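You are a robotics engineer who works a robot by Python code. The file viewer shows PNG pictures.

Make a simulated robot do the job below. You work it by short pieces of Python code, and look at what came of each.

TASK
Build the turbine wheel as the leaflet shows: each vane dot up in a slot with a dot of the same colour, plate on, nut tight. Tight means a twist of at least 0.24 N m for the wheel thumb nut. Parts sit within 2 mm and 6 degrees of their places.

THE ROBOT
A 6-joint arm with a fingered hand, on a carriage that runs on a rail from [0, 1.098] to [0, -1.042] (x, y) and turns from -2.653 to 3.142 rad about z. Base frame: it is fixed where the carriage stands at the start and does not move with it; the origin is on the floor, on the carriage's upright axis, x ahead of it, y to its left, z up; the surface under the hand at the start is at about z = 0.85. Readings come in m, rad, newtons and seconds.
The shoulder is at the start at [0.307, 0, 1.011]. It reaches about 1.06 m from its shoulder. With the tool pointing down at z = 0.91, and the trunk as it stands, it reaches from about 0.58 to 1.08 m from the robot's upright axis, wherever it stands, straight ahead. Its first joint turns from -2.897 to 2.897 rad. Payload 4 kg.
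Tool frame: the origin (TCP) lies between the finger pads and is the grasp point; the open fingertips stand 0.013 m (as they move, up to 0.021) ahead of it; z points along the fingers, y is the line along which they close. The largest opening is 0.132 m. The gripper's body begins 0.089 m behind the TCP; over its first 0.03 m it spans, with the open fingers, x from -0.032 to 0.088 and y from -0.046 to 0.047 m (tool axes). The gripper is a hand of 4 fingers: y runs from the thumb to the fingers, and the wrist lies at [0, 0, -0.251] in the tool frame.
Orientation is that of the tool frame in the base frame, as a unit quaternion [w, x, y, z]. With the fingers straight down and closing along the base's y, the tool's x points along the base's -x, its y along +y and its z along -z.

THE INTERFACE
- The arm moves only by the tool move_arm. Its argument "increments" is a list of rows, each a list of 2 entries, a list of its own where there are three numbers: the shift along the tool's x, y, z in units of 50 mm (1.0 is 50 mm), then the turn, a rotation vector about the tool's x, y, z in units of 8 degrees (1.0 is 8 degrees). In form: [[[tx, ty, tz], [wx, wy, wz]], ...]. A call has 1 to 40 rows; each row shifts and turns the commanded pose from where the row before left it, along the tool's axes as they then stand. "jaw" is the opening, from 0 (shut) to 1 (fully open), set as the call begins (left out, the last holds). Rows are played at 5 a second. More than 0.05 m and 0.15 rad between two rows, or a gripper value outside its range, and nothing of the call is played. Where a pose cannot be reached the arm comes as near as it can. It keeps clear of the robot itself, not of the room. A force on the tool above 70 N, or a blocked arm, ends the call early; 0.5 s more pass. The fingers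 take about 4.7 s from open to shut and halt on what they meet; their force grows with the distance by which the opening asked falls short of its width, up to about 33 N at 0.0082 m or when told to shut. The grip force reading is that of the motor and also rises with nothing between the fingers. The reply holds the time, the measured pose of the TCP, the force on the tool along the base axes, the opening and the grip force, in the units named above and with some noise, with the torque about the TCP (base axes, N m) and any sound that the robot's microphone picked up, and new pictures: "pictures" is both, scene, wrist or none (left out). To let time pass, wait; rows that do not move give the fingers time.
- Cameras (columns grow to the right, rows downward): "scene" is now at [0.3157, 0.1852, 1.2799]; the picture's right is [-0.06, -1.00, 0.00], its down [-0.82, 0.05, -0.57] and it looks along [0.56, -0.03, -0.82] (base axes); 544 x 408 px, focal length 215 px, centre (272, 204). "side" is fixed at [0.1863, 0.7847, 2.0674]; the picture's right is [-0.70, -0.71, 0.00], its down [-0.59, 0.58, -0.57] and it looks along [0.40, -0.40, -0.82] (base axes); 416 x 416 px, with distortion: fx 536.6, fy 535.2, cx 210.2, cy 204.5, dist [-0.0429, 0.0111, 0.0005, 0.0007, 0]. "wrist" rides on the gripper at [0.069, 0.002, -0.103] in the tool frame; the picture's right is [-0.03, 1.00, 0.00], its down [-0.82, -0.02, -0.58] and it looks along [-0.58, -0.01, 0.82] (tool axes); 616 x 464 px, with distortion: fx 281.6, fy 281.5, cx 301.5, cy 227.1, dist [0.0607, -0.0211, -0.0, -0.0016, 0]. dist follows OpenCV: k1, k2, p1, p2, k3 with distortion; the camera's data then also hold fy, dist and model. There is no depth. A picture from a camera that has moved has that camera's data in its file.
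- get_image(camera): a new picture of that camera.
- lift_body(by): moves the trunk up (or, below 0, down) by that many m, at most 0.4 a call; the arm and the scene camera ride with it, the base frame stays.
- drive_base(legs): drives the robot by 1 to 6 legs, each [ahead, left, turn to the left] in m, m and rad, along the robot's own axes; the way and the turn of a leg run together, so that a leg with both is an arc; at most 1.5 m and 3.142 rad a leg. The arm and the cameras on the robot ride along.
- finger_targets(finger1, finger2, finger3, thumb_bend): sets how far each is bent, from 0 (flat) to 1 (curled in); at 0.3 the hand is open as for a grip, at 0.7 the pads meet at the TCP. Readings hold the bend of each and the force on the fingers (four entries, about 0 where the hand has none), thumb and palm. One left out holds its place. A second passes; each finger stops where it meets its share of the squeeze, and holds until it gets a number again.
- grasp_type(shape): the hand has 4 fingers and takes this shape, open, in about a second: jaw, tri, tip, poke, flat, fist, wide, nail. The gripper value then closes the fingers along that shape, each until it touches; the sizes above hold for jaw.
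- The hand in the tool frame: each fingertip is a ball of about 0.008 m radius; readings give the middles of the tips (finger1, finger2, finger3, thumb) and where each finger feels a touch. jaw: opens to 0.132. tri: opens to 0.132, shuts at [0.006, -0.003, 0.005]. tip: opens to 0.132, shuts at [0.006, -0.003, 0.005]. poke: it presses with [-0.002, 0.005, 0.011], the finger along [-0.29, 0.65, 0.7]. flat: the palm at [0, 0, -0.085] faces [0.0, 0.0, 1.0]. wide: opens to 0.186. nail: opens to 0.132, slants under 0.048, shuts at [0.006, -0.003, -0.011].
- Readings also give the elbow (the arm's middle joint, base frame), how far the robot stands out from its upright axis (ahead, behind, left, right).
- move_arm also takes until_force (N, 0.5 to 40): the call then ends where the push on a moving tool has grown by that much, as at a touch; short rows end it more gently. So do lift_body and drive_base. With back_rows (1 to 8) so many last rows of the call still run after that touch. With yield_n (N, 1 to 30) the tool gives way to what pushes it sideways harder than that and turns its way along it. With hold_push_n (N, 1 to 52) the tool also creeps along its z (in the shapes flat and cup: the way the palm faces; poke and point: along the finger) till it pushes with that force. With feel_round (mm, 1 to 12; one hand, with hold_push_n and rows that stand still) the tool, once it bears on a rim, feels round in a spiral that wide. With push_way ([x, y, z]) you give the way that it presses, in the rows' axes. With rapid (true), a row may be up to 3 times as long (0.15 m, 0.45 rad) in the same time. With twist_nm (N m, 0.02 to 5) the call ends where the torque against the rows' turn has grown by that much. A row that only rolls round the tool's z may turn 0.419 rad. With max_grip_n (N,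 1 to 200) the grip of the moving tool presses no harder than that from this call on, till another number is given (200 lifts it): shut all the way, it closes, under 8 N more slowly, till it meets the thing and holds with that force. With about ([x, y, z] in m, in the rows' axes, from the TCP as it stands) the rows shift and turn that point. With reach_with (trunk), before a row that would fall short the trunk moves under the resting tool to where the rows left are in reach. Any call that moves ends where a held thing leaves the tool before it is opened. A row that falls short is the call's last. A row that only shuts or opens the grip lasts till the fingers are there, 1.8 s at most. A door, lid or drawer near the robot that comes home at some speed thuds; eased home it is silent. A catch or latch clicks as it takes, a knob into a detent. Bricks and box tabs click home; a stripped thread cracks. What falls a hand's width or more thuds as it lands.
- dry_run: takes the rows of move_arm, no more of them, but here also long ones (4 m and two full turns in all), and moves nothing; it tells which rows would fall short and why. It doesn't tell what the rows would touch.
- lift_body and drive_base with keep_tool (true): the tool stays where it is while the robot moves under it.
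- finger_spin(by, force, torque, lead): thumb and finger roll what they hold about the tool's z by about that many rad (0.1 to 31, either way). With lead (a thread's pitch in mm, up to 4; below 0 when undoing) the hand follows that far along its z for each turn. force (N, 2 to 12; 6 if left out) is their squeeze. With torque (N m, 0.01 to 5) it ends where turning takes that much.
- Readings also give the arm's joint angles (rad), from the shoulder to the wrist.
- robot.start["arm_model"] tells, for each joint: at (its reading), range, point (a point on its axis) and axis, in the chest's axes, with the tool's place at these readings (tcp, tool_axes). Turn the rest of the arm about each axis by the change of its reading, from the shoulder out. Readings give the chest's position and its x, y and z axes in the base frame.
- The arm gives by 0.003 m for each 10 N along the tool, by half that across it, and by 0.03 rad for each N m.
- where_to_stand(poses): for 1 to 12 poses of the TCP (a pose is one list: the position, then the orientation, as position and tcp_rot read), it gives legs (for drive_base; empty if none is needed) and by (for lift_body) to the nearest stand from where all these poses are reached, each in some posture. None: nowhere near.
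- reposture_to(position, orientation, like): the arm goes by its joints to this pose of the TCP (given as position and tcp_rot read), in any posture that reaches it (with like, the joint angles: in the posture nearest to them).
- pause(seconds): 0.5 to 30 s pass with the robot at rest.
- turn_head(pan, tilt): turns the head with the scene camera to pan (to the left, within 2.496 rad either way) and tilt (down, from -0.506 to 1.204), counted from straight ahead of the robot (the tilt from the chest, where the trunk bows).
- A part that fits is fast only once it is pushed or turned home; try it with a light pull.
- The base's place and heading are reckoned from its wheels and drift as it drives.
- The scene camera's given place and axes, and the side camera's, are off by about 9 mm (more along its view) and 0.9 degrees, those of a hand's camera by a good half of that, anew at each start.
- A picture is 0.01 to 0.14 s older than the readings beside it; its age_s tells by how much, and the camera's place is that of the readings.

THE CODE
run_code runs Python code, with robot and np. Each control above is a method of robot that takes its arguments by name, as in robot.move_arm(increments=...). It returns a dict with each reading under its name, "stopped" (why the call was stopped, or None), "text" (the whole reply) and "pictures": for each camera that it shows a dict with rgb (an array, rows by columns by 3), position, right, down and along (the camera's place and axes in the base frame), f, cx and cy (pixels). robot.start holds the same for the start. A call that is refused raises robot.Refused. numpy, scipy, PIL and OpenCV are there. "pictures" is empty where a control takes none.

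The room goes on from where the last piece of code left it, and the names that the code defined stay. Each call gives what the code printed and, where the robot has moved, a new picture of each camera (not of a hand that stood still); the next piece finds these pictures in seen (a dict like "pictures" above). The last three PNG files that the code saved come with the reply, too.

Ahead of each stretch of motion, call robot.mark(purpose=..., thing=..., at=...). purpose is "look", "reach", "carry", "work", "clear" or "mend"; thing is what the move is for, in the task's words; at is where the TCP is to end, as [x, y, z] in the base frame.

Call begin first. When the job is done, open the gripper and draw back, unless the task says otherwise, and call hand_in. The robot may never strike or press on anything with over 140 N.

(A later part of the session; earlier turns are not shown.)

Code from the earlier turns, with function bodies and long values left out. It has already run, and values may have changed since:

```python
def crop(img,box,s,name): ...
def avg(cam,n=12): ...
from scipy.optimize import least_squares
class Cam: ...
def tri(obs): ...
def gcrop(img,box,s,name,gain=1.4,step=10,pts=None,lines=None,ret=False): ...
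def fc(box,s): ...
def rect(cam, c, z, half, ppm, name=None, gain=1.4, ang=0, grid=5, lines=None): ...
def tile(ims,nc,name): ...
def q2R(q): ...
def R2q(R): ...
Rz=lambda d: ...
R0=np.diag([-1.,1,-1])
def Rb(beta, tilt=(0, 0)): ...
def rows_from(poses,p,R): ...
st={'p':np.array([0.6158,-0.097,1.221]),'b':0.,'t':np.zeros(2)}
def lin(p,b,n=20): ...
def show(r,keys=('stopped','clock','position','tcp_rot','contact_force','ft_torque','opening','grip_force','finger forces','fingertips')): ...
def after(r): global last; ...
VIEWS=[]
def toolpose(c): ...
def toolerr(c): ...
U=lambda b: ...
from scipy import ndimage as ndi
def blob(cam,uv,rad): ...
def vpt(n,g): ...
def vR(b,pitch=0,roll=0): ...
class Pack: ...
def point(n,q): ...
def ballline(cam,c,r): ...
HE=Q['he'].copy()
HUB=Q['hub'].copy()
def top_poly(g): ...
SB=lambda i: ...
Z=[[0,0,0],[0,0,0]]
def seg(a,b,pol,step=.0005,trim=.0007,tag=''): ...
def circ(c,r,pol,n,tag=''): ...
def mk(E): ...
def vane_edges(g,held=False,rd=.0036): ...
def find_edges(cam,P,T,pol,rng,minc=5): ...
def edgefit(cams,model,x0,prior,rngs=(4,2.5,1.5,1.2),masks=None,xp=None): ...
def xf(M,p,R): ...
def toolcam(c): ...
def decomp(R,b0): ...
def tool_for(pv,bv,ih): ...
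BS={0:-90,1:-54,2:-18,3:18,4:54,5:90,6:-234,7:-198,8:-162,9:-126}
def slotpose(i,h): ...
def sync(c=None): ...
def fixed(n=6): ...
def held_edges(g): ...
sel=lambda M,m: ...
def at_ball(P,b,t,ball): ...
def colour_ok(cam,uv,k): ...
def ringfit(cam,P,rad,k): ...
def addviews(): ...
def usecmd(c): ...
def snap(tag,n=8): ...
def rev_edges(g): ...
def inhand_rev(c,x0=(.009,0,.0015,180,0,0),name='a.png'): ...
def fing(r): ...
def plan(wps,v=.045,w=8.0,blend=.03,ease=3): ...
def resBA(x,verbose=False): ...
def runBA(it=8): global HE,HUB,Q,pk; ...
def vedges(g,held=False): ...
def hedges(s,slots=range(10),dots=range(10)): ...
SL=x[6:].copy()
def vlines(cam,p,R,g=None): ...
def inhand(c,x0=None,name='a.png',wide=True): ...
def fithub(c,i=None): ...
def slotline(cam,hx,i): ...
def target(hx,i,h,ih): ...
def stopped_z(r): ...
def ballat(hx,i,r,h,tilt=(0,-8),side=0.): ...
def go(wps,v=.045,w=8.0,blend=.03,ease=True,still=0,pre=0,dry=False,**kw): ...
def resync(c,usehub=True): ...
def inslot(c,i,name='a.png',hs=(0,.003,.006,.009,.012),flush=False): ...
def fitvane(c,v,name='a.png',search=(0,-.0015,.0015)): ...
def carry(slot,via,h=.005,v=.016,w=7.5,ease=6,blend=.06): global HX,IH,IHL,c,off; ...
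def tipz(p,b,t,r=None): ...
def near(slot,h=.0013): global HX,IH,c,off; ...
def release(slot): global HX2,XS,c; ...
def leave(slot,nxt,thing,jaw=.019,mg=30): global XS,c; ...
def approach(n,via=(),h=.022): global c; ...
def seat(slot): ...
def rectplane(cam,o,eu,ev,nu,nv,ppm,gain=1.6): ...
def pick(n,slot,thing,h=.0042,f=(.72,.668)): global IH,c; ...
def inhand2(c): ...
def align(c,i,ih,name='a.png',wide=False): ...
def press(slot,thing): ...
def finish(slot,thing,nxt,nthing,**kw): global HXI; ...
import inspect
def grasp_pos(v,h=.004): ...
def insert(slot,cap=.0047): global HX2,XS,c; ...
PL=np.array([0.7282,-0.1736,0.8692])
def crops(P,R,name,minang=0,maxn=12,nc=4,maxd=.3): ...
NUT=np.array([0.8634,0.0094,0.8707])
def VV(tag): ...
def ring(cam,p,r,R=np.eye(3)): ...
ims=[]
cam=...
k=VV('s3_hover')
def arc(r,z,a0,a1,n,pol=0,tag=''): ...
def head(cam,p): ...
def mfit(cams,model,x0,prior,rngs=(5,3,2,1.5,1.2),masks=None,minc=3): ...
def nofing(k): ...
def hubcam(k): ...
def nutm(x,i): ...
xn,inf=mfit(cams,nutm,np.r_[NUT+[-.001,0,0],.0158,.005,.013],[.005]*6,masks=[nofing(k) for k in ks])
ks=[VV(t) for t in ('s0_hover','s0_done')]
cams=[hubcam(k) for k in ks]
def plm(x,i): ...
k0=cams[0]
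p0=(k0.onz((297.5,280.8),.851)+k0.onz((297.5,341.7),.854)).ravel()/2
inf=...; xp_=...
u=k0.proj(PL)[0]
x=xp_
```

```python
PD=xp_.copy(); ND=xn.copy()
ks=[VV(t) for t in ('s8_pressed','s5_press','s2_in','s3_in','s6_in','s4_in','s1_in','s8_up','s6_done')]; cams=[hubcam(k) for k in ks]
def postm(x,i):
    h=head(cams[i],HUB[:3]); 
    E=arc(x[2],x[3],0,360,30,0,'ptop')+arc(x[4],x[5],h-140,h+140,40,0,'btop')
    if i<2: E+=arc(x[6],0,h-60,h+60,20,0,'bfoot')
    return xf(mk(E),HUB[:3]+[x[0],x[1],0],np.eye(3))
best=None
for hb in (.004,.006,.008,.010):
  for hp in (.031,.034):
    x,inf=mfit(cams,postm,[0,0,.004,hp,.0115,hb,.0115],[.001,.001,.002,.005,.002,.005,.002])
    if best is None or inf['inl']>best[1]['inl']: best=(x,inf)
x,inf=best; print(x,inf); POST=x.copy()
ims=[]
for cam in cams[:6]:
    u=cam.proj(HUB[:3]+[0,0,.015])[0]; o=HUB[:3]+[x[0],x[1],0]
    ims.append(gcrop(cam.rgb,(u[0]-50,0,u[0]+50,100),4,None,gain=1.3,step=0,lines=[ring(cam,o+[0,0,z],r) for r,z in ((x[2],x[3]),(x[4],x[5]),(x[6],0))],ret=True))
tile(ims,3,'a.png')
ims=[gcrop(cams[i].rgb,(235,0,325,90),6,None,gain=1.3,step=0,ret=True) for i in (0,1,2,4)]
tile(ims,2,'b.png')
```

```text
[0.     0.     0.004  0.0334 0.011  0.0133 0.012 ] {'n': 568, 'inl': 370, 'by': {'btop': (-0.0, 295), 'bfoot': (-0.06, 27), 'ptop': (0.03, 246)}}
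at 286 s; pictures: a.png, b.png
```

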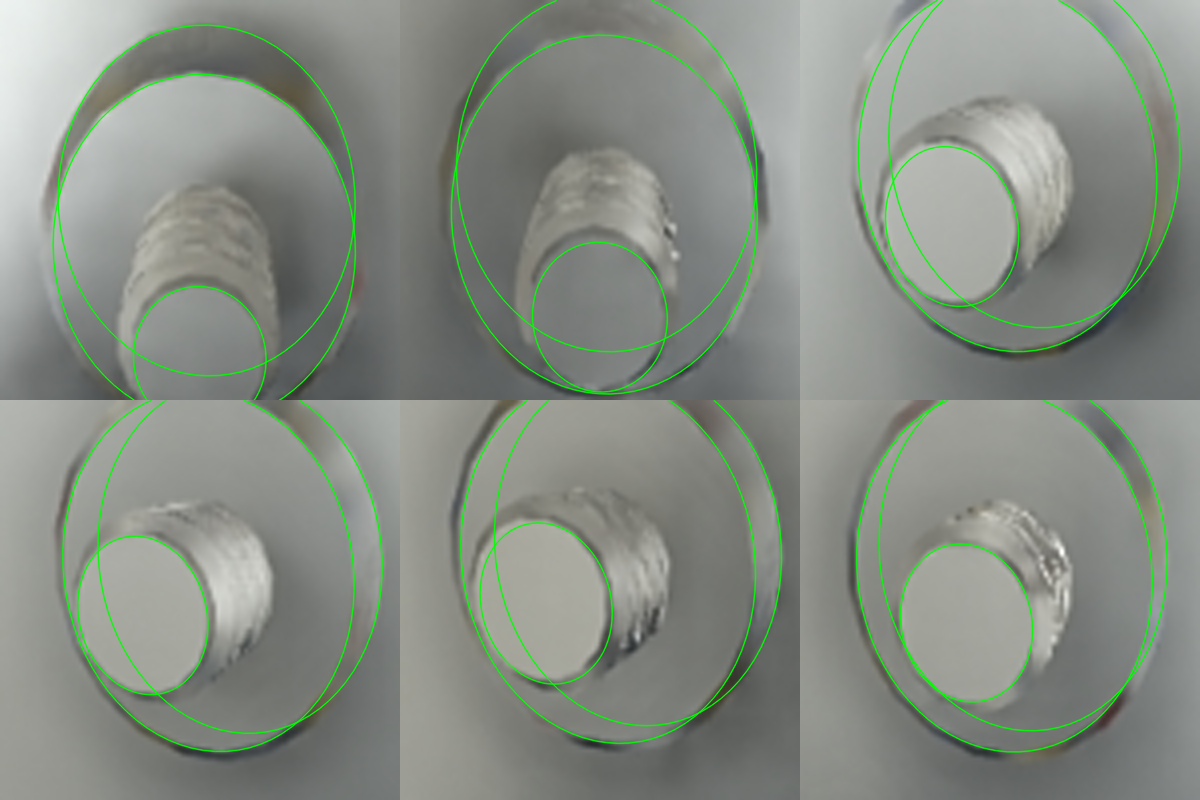

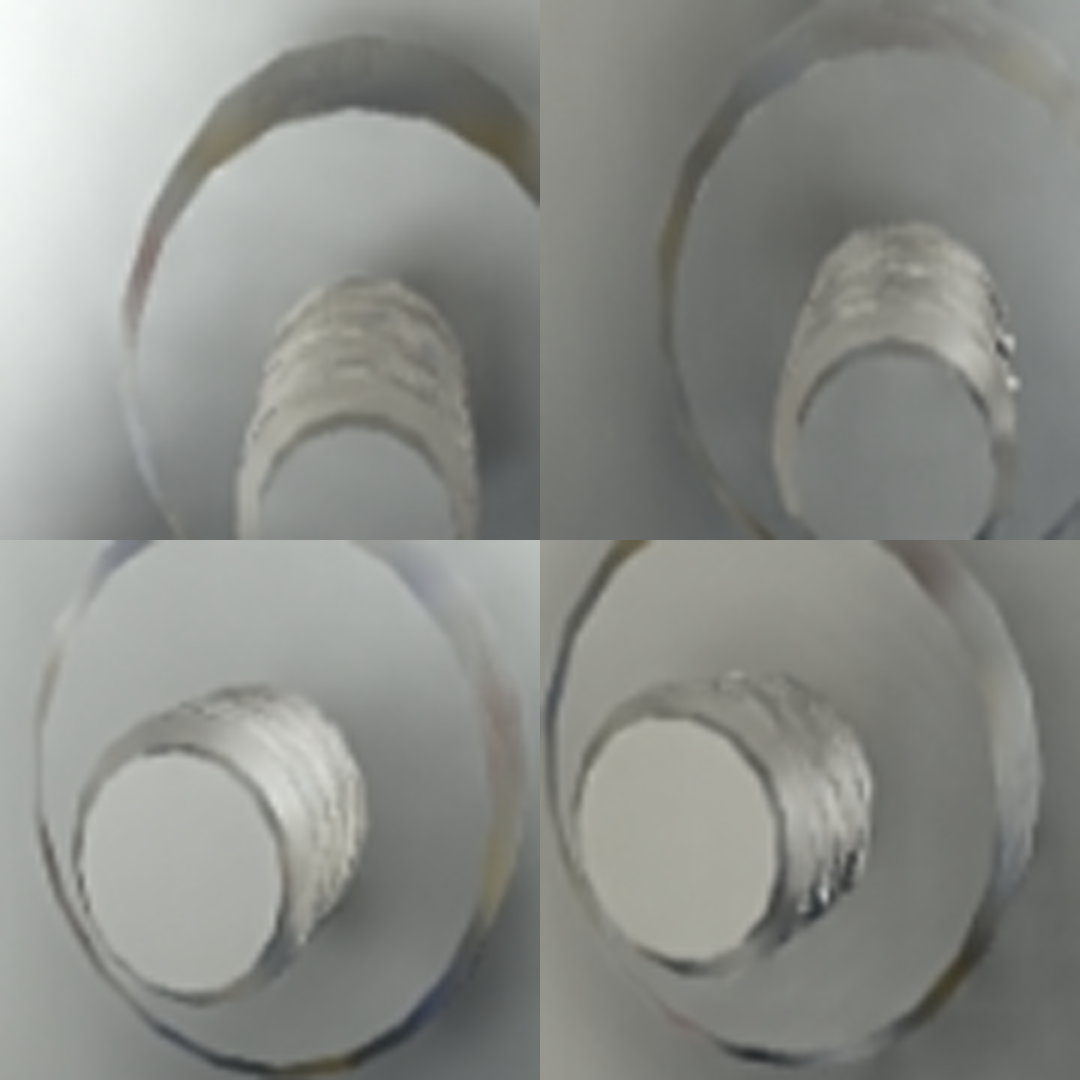

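```python
gp=np.r_[PD[:2],.8692]
robot.mark(purpose='reach',thing='plate',at=[float(a) for a in gp])
W_=[(np.array([0.693,0.108,0.992]),-226,(0,-2)),(np.array([0.70,0.03,0.99]),-200,(0,-1)),(gp+[0,0.004,.085],-135,(0,0)),(gp+[0,0,.025],-125)]
X=plan(W_,.035,8.3,.04,3); print(X[:6].round(3))
txt,nn=go(W_,v=.035,w=8.3,blend=.04,dry=True); print(txt,nn); assert txt.startswith('every')
r=go(W_,v=.035,w=8.3,blend=.04,still=1)
c=snap('pl_pre'); cams=[c.adj(HE)]
x,inf=mfit(cams,plm,PD,[.004,.004,.0007,.001,.001,.001,.002,.001],rngs=(6,4,2.5,1.5,1.2),masks=[nofing(c)]); print(x,inf)
def pllines(cam,p,D,R=np.eye(3)): return [ring(cam,p+R@[0,0,z],r,R) for r,z in ((D[3],0),(D[3],D[4]),(D[5],D[4]),(D[5],D[6]),(D[7],D[6]))]
gcrop(c.rgb,(180,60,420,290),4,'a.png',gain=1.7,step=0,lines=pllines(cams[0],x[:3],x))
```

```text
[[   0.695    0.119    0.963 -231.687    0.17    -2.823]
 [   0.694    0.109    0.982 -226.939    0.059   -2.248]
 [   0.695    0.086    0.99  -218.917    0.007   -1.754]
 [   0.697    0.063    0.991 -210.887    0.      -1.421]
 [   0.7      0.038    0.989 -202.853    0.      -1.155]
 [   0.702    0.014    0.987 -194.819    0.      -0.946]]
every row is in reach
fingertips at the last pose, as now bent (base frame): [[0.76, -0.177, 0.889], [0.74, -0.207, 0.89], [0.694, -0.174, 0.889], [0.715, -0.145, 0.89]] 16
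t 289.9 stop None pos [ 0.7262 -0.1748  0.8946] err mm [-1.4 -0.1  0.4] deg [-0.05  0.1   0.03] F [0.1, 0.5, 0.5] T [-0.03, 0.0, 0.03] open 0.0402 grip 0.0
[ 0.7277 -0.1753  0.8513  0.0516  0.0006  0.0203  0.0147  0.0055] {'n': 155, 'inl': 144, 'by': {'nbot': (-0.09, 25), 'hole': (0.04, 20), 'far': (-0.09, 27), 'btop': (0.11, 30), 'bfoot': (-0.19, 29), 'ntop': (0.12, 24)}}
at 290 s; pictures: scene, wrist, side, a.png
```

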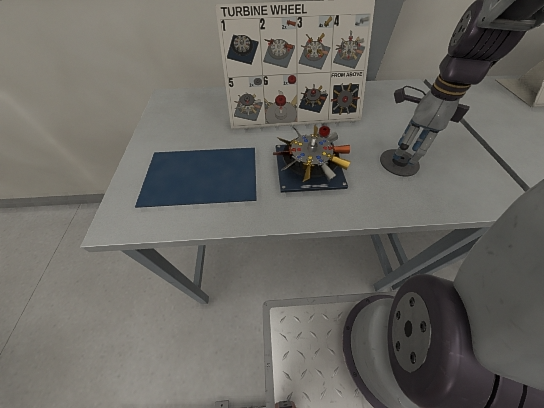

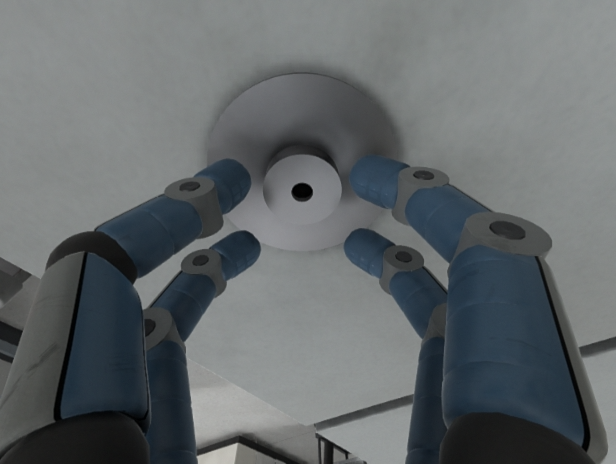

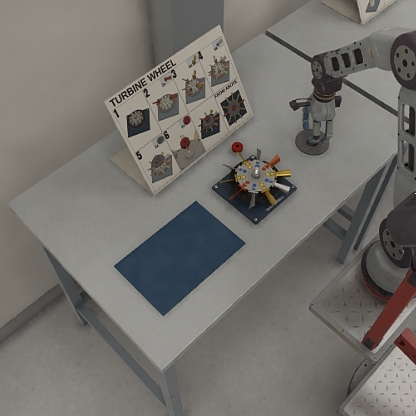

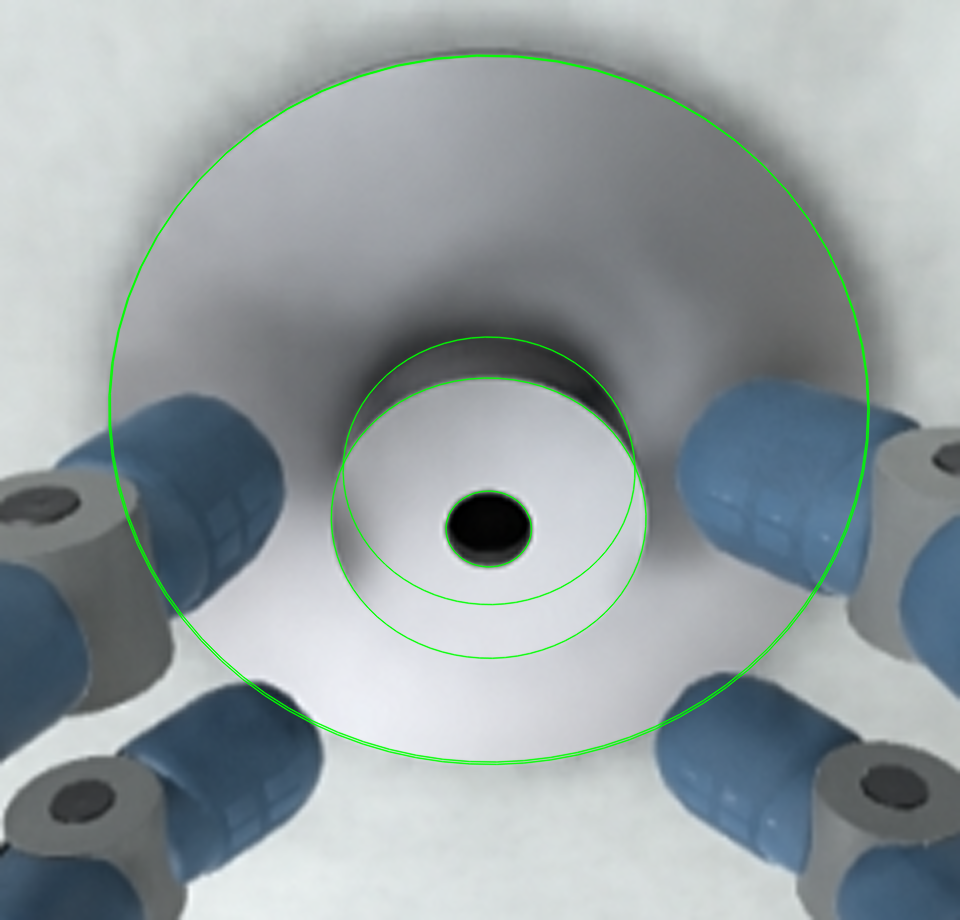

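```python
def plE(D,h):
    R,t,rb,H,rh=D[3:8]
    return mk(arc(rh,H,0,360,30,0,'hole')+arc(rb,H,h-95,h+95,50,0,'btop')+arc(R,t,h+110,h+250,40,0,'far')+arc(R,t,h+42,h+75,25,0,'rim')+arc(R,t,h-75,h-42,25,0,'rim'))
cams=[hubcam(VV('s0_hover')),hubcam(VV('s0_done')),c.adj(HE)]
def jm(x,i): return plm(x[:8],i) if i<2 else xf(plE(x,head(cams[2],PL)),x[8:11],np.eye(3))
x,inf=mfit(cams,jm,np.r_[PD[:3],.051,.0038,.0198,.0178,.0054,.7277,-.1753,.8503],[.004,.004,.0005,.002,.002,.002,.002,.001,.004,.004,.001],rngs=(4,2.5,1.5,1.2),masks=[nofing(k) for k in cams]); print(x,inf)
PD=np.r_[x[8:11],x[3:8]]
gp=np.r_[PD[:2],max(PD[2]+PD[4],.8542)+.008+.0015+.005]; print(gp)
r=go([(gp,st['b'])],v=.015); fing(r)
c=snap('pl_at'); cams=[c.adj(HE)]
x,inf=mfit(cams,lambda x,i:xf(plE(PD,head(cams[0],PL)),x,np.eye(3)),PD[:3],[.003]*3,masks=[nofing(c)]); print(x,inf,tipz(st['p'],st['b'],st['t'])-x[2]-PD[4])
```

```text
[ 0.7276 -0.1735  0.8521  0.051   0.0038  0.02    0.0179  0.0054  0.7284 -0.1745  0.8501] {'n': 494, 'inl': 422, 'by': {'nbot': (0.0, 50), 'rim': (-0.04, 29), 'hole': (-0.02, 70), 'far': (-0.01, 125), 'btop': (0.03, 110), 'bfoot': (-0.72, 60), 'ntop': (0.09, 50)}}
[ 0.7284 -0.1745  0.8687]
t 291.1 stop None pos [ 0.7274 -0.1762  0.8691] err mm [-1.  -1.7  0.4] deg [-0.05  0.1  -0.08] F [-0.6, 0.1, 0.3] T [0.02, -0.01, 0.01] open 0.0402 grip 0.0
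bend [0.58, 0.58, 0.58, 0.58] forces [0.1, 0.0, 0.1, 0.0, 0.0, 0.0] meanF None
tips [[18.2, 27.9, 5.2], [-17.9, 28.6, 5.8], [-17.9, -28.0, 5.5], [17.2, -27.6, 4.6]]
touch []
[ 0.7277 -0.174   0.8496] {'n': 135, 'inl': 127, 'by': {'btop': (0.1, 50), 'rim': (-0.06, 33), 'hole': (0.1, 30), 'far': (0.0, 22)}} 0.002086551153103528
at 291 s; pictures: scene, wrist, side
```

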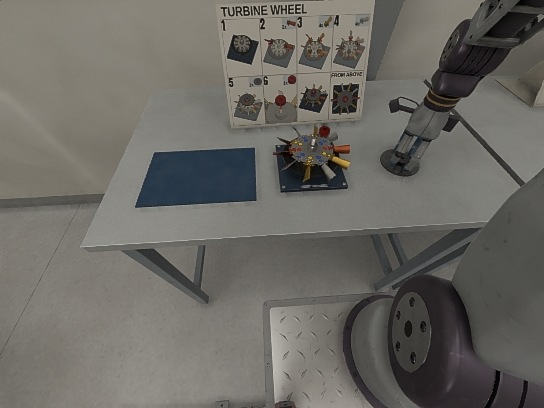

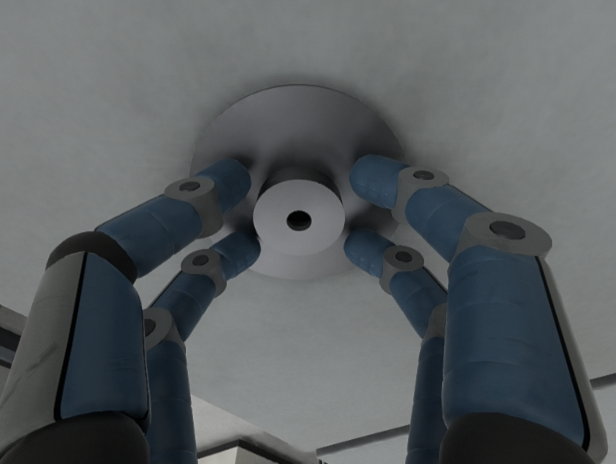

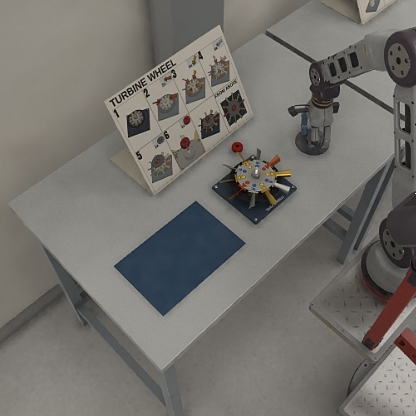

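```python
r=after(robot.move_arm(increments=[Z],jaw=0,max_grip_n=24)); fing(r); print(r['text'])
c=snap('pl_grip')
def inhandP(c,x0=(0,0,-.019,0,0),name='a.png'):
    k=toolcam(c); M=plE(PD,180)
    x,inf=mfit([k],lambda x,i:xf(M,x[:3],vR(0,x[3],x[4])),x0,[.003,.003,.003,3,3],rngs=(7,4,2.5,1.5,1.2),masks=[nofing(c)])
    print('plate in hand',(x[:3]*1e3).round(2),x[3:].round(2),inf)
    if name: gcrop(c.rgb,(180,50,420,290),4,name,gain=1.7,step=0,lines=pllines(k,x[:3],PD,vR(0,x[3],x[4]))[1:])
    return x
IP=inhandP(c)
```

```text
t 293.3 stop None pos [ 0.7274 -0.1756  0.8679] err mm [-1.  -1.1 -0.8] deg [-0.05  0.1  -0.08] F [1.1, -0.1, -0.2] T [0.0, 0.02, 0.03] open 0.0191 grip 16.8
bend [0.65, 0.66, 0.65, 0.64] forces [23.6, 19.7, 19.8, 0.0, 17.4, 0.0] meanF [-0.16, 0.06, 0.22]
tips [[18.0, 17.3, 5.1], [-17.8, 15.4, 4.2], [-18.0, -16.2, 5.0], [19.8, -16.2, 3.8]]
touch [[15.3, 13.3, 4.4], [-15.0, 12.1, 4.6], [-14.5, -12.9, 4.7], [16.3, -11.5, 4.5]]
clock: 293.3
position: [0.7274, -0.1756, 0.8679]
tcp_rot: [0.0, 0.887, 0.461, -0.001]
contact_force: [1.1, -0.1, -0.2]
mean force: [-0.16, 0.06, 0.22]
ft_torque: [0.0, 0.02, 0.03]
opening: 0.0191
grip_force: 16.8
shape: tip
bend: [0.65, 0.66, 0.65, 0.64]
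finger forces: [23.6, 19.7, 19.8, 0.0, 17.4, 0.0]
fingertips: [[0.018, 0.0173, 0.0051], [-0.0178, 0.0154, 0.0042], [-0.018, -0.0162, 0.005], [0.0198, -0.0162, 0.0038]]
touch: [[0.0153, 0.0133, 0.0044], [-0.015, 0.0121, 0.0046], [-0.0145, -0.0129, 0.0047], [0.0163, -0.0115, 0.0045]]
joint angles: [0.396, 0.372, 0.0, 2.101, -0.003, 0.668, 0.22]
elbow: [0.4837, -0.0736, 1.3919]
joints allow a turn about the tool's z of: [2.793, -3.142]
trunk travel left (down, up): [-0.325, 0.303]
robot x, y, heading: [-0.0011, 0.0008, 0.0]
stands out: [0.792, 0.3, 1.328, 1.272]
chest position: [0.3063, 0.0015, 1.0111]
chest axes: [[1.0, 0.0, 0.0], [0.0, 1.0, 0.0], [0.0, 0.0, 1.0]]
head pan, tilt: [-0.061, 0.97]
plate in hand [ -0.22  -0.31 -18.03] [-0.06 -0.15] {'n': 108, 'inl': 100, 'by': {'btop': (0.12, 22), 'rim': (-0.08, 34), 'hole': (0.09, 30), 'far': (-0.09, 22)}}
at 293 s; pictures: scene, wrist, side, a.png
```

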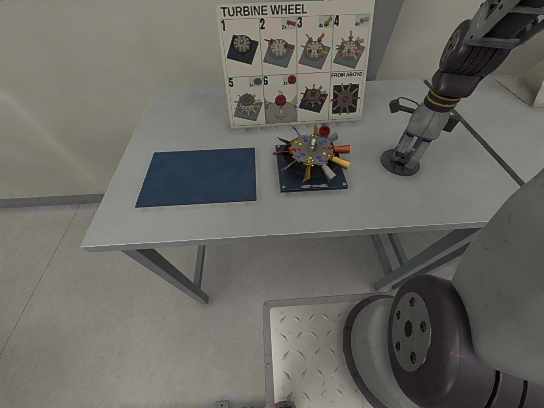

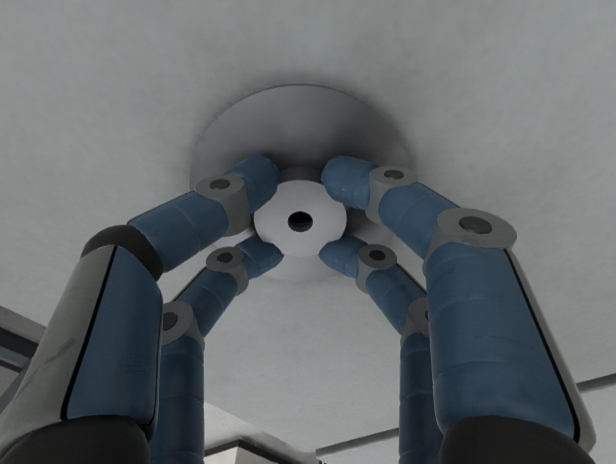

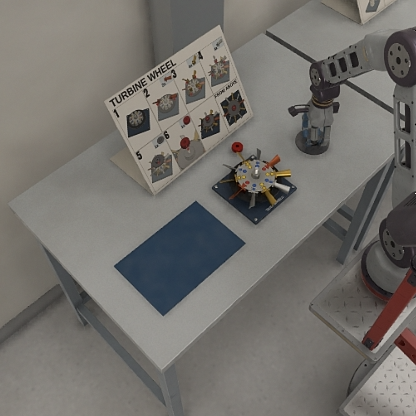

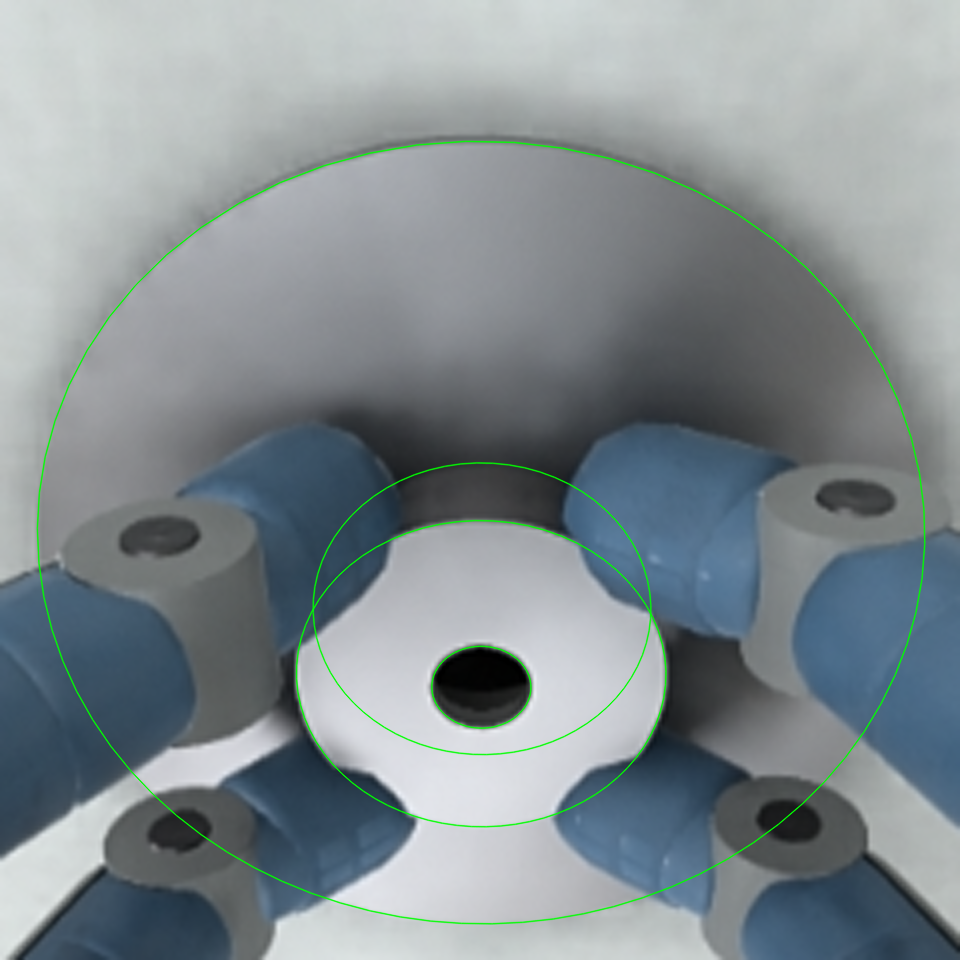

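```python
def ptarget(hx,h,ip,b):
    Rv=vR(0,ip[3],ip[4]); Rh=Rz(b)@Rv.T; bb,t=decomp(Rh@R0,b)
    return (hx[:3]+[0,0,h]-Rh@ip[:3],bb,t)
robot.mark(purpose='carry',thing='plate',at=[float(a) for a in ptarget(HUB,0,IP,-90)[0]])
r=go([(st['p']+[0,0,.02],st['b'])],v=.009); fing(r)
c=snap('pl_lift'); IP2=inhandP(c,IP,name=None)
if abs(IP2[2]-IP[2])<.001 and abs(IP2[3:]).max()<3 and not r['stopped']:
    IP=IP2; T=ptarget(HUB,.039,IP,-90); print(T)
    W_=[(np.array([0.7288,-0.15,0.988]),-114),(T[0]+[0,-.004,.018],-91,T[2]),T]
    txt,nn=go(W_,v=.024,ease=5,blend=.07,dry=True); print(txt.split('\n')[0],nn); assert txt.startswith('every')
    r=go(W_,v=.024,ease=5,blend=.07,still=2); fing(r)
    c=snap('pl_hover'); IP=inhandP(c,IP)
```

```text
t 295.5 stop None pos [ 0.7282 -0.1755  0.8896] err mm [-0.2 -1.   0.9] deg [-0.05  0.1  -0.08] F [-0.3, 0.0, -2.4] T [-0.01, 0.01, 0.01] open 0.0193 grip 24.5
bend [0.66, 0.66, 0.66, 0.64] forces [32.5, 28.6, 26.6, 0.0, 25.2, 0.0] meanF None
tips [[17.6, 15.7, 4.9], [-17.8, 15.4, 4.2], [-18.0, -16.2, 5.0], [18.7, -14.5, 3.6]]
touch [[14.8, 14.0, 4.9], [-15.4, 12.2, 5.4], [-15.2, -13.8, 4.8], [15.9, -11.2, 4.2]]
plate in hand [ -0.2   -0.37 -17.82] [ 0.46 -0.53] {'n': 110, 'inl': 107, 'by': {'btop': (0.09, 22), 'rim': (-0.01, 41), 'hole': (0.11, 30), 'far': (0.0, 17)}}
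(array([0.7308, 0.0776, 0.9707]), np.float64(-90.00211188672348), array([-0.5301, -0.4565]))
every row is in reach 18
t 300.0 stop None pos [0.7299 0.0765 0.9709] err mm [-0.9 -1.1  0.2] deg [-0.19  0.04 -0.16] F [-0.5, -0.8, -1.8] T [0.0, 0.01, 0.0] open 0.0193 grip 23.5
bend [0.66, 0.66, 0.66, 0.64] forces [31.8, 28.8, 27.2, 0.0, 26.9, 0.0] meanF [-0.29, 0.25, -1.83]
tips [[17.6, 15.7, 4.9], [-17.8, 15.4, 4.2], [-18.0, -16.2, 5.0], [18.7, -14.5, 3.6]]
touch [[15.2, 13.3, 5.0], [-15.1, 13.4, 4.6], [-14.7, -12.4, 4.8], [16.1, -11.6, 4.3]]
plate in hand [ -0.18  -0.36 -17.89] [ 0.52 -0.58] {'n': 113, 'inl': 100, 'by': {'btop': (0.09, 21), 'rim': (-0.02, 42), 'hole': (0.22, 30), 'far': (-0.05, 20)}}
at 300 s; pictures: scene, wrist, side, a.png
```

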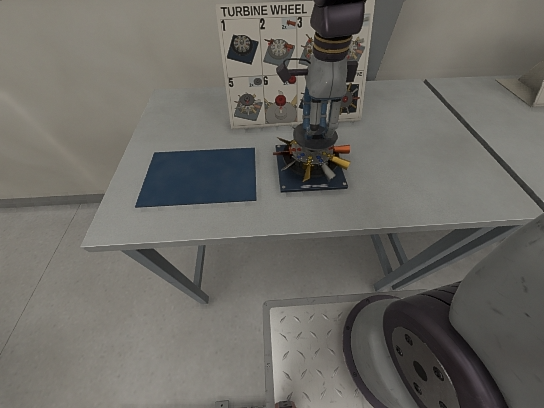

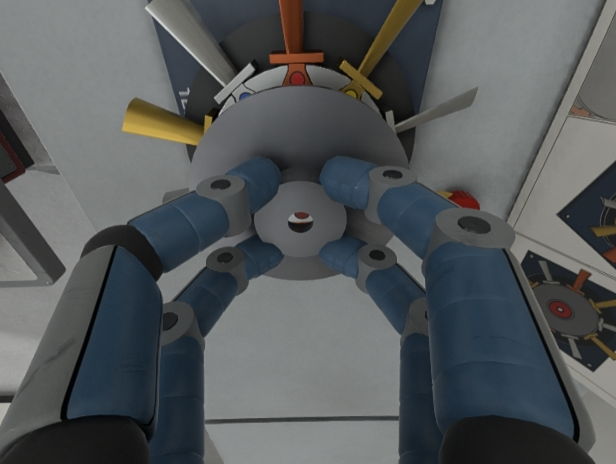

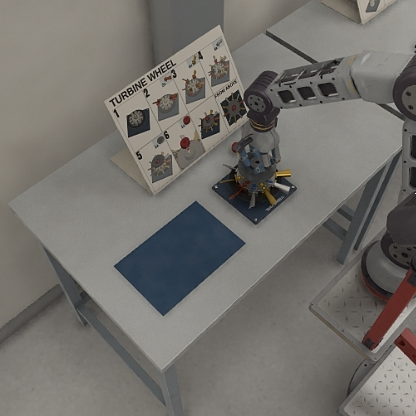

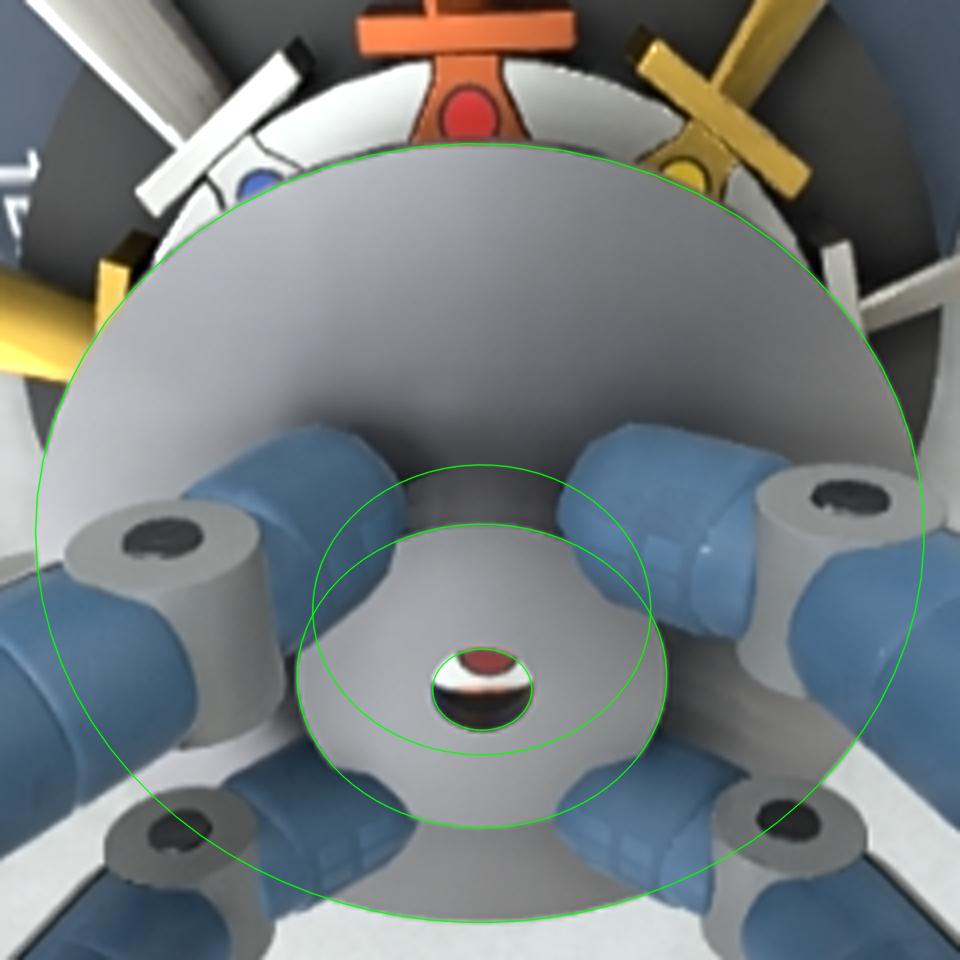

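```python
ks=[VV(t) for t in ('s5_done','s0_done','s7_done','s9_done','s4_done')]; cams=[hubcam(k) for k in ks]; sl=[5,0,7,9,4]
def rimm(x,i):
    b=BS[sl[i]]; E=[]
    for d in (-90,-54,54,90): E+=arc(x[0],0,b+d-5,b+d+5,12,0,'rim')+arc(x[1],x[2],b+d-5,b+d+5,12,0,'back')
    return xf(mk(E),HUB[:3],np.eye(3))
RM,inf=mfit(cams,rimm,[.052,.072,-.018],[.002,.003,.0003],masks=[nofing(k) for k in ks]); print(RM,inf)
def hubrim(c,name='a.png'):
    cam=c.adj(HE); E=[]
    for a in (72,108): E+=arc(RM[0],0,a-11,a+11,25,0,'rim')
    for a in (36,144): E+=arc(RM[0],0,a-(0 if a<90 else 11),a+(11 if a<90 else 0),12,0,'rim2')
    for a in (36,72,108,144): E+=arc(RM[1],RM[2],a-9,a+9,25,0,'back')
    E+=circ(SL[4]*U(-90),SL[5],9,24,'hdot')[14:23]
    M=mk(E)
    x,inf=mfit([cam],lambda x,i:xf(M,x,np.eye(3)),HUB[:3],[.002,.002,.001]); print('hub off',((x-HUB[:3])*1e3).round(2),inf)
    gcrop(c.rgb,(170,0,430,240),4,name,gain=1.8,step=0,lines=[ring(cam,x,RM[0]),ring(cam,x+[0,0,RM[2]],RM[1]),ring(cam,x+SL[4]*U(-90),SL[5])]+[slotline(cam,np.r_[x,HUB[3],0,0],j) for j in (4,5,6)])
    return x
hx=hubrim(c)
pc=st['p']+Rb(st['b'],st['t'])@R0@IP[:3]; print('plate bottom against hub mm',((pc-hx)*1e3).round(2))
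```

```text
[ 0.0517  0.0718 -0.0179] {'n': 463, 'inl': 449, 'by': {'rim': (0.0, 240), 'back': (-0.0, 223)}}
hub off [ 0.12  1.07 -0.57] {'n': 154, 'inl': 142, 'by': {'rim': (-0.05, 50), 'hdot': (-0.17, 9), 'back': (-0.02, 71), 'rim2': (0.31, 24)}}
plate bottom against hub mm [-0.12 -1.09 39.51]
at 300 s; pictures: a.png
```

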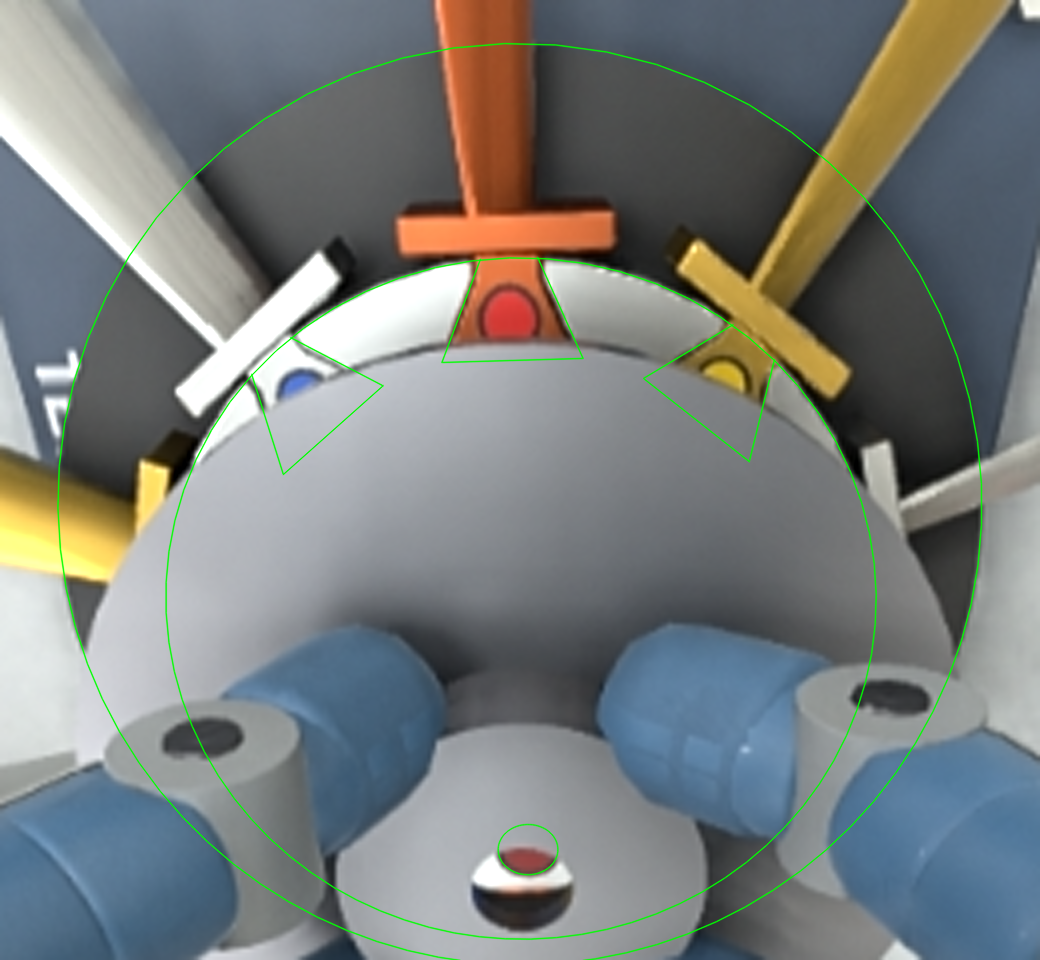

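```python
hxx=np.r_[HUB[:2]+(hx[:2]-HUB[:2])*.8,hx[2]]
r=go([ptarget(hxx,.026,IP,-90),ptarget(hxx,-.002,IP,-90)],v=.004,ease=3,blend=.004,until_force=6); fing(r)
c=snap('pl_down'); IP=inhandP(c,IP)
pc=np.array(r['position'])+Rb(st['b'],st['t'])@R0@IP[:3]; print('plate bottom against hub mm',((pc-HUB[:3])*1e3).round(2), st)
```

```text
t 303.2 stop stopped in row 13: the force on the tool changed by as much as was asked; the commanded pose now lies on the row's line, as far along as the tool got pos [0.7305 0.0784 0.932 ] err mm [-0.4 -0.1 -0. ] deg [-0.13  0.09 -0.16] F [0.1, 0.1, -2.5] T [-0.02, 0.03, -0.01] open 0.0194 grip 24.3
bend [0.66, 0.66, 0.66, 0.64] forces [32.9, 30.2, 29.6, 0.0, 29.6, 0.0] meanF None
tips [[17.3, 15.8, 3.8], [-17.8, 15.4, 4.2], [-18.0, -16.2, 5.0], [18.7, -14.5, 3.6]]
touch [[15.5, 12.5, 4.5], [-14.7, 13.4, 5.1], [-14.5, -13.5, 4.4], [16.4, -11.9, 3.8]]
plate in hand [ -1.08  -0.32 -16.54] [ 1.18 -0.05] {'n': 115, 'inl': 61, 'by': {'btop': (-0.05, 21), 'rim': (0.06, 45), 'hole': (0.04, 28), 'far': (-0.0, 21)}}
plate bottom against hub mm [-0.26  1.63  1.55] {'p': array([0.7309, 0.0785, 0.932 ]), 'b': np.float64(-90.00261017531831), 't': array([-0.5777, -0.5178])}
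at 303 s; pictures: scene, wrist, side, a.png
```

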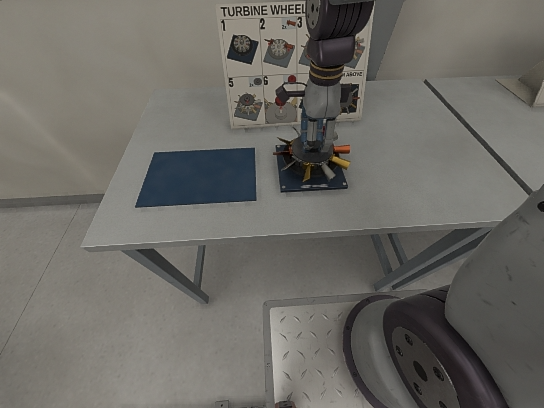

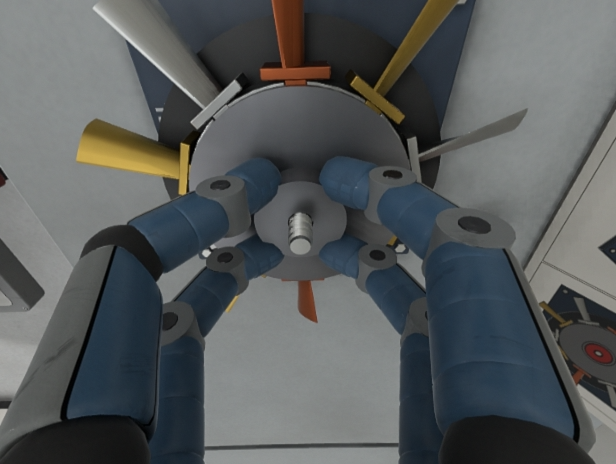

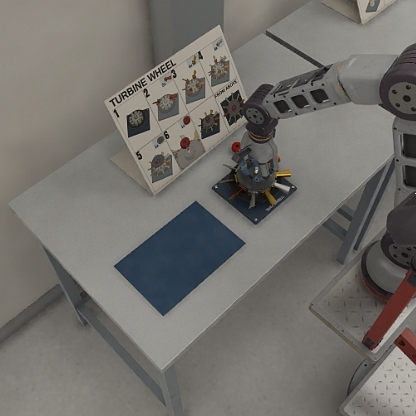

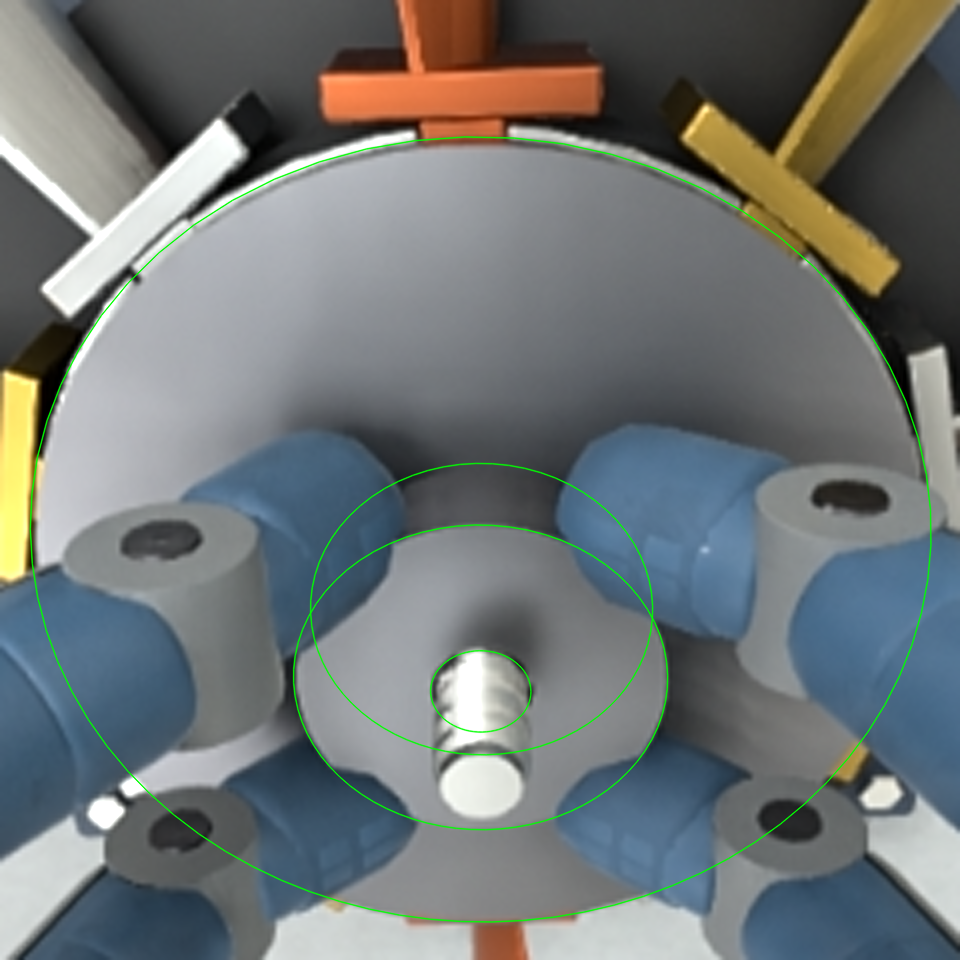

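```python
robot.mark(purpose='work',thing='plate',at=[float(a) for a in st['p']-[0,0,.001]])
p0=st['p'].copy()
r=go([(p0-[0,0,.003],st['b'])],v=.003,ease=1,still=2); fing(r)
gn=np.r_[ND[:2],ND[2]-.0065+.005]
robot.mark(purpose='clear',thing='plate',at=[float(a) for a in p0+[0,0,.045]])
r=go([(p0,st['b'])],v=.003,ease=1,still=3,jaw=.036/.132); fing(r)
if r['opening']>.031:
    r=go([(p0+[0,0,.043],-75,(0,0))],v=.02); 
    c=snap('pl_done'); cam=c.adj(HE)
    gcrop(c.rgb,(170,0,430,260),4,'a.png',gain=1.8,step=0)
```

```text
t 304.3 stop None pos [0.7307 0.0785 0.9318] err mm [-0.2 -0.   2.8] deg [-0.13  0.09 -0.16] F [-1.3, -0.7, 5.7] T [0.04, 0.0, 0.01] open 0.0196 grip 23.8
bend [0.66, 0.66, 0.66, 0.64] forces [35.1, 30.8, 32.3, 0.0, 30.7, 0.0] meanF [-0.78, -0.32, 4.86]
tips [[17.3, 15.8, 3.8], [-17.8, 15.4, 4.2], [-18.7, -15.8, 3.9], [18.7, -14.5, 3.6]]
touch [[14.5, 13.4, 5.1], [-14.2, 13.1, 5.1], [-15.4, -13.3, 4.3], [15.8, -11.7, 4.4]]
t 305.6 stop None pos [0.7306 0.0785 0.932 ] err mm [-0.3 -0.  -0. ] deg [-0.13  0.09 -0.16] F [-0.2, -1.2, 2.2] T [0.01, 0.08, 0.02] open 0.0422 grip 0.1
bend [0.58, 0.59, 0.58, 0.57] forces [0.1, 0.1, 0.2, 0.0, 2.7, 0.0] meanF [0.15, -0.14, 1.35]
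tips [[17.7, 26.1, 4.8], [-18.2, 27.4, 4.9], [-17.7, -27.4, 5.5], [17.4, -28.1, 4.8]]
touch [None, None, None, [20.2, -31.3, 13.8]]
t 307.0 stop None pos [0.7299 0.0771 0.9751] err mm [-1.  -1.4  0.1] deg [-0.14 -0.18 -0.21] F [0.5, -0.3, 0.0] T [0.01, 0.04, -0.01] open 0.0365 grip 0.1
at 307 s; pictures: scene, wrist, side, a.png
```

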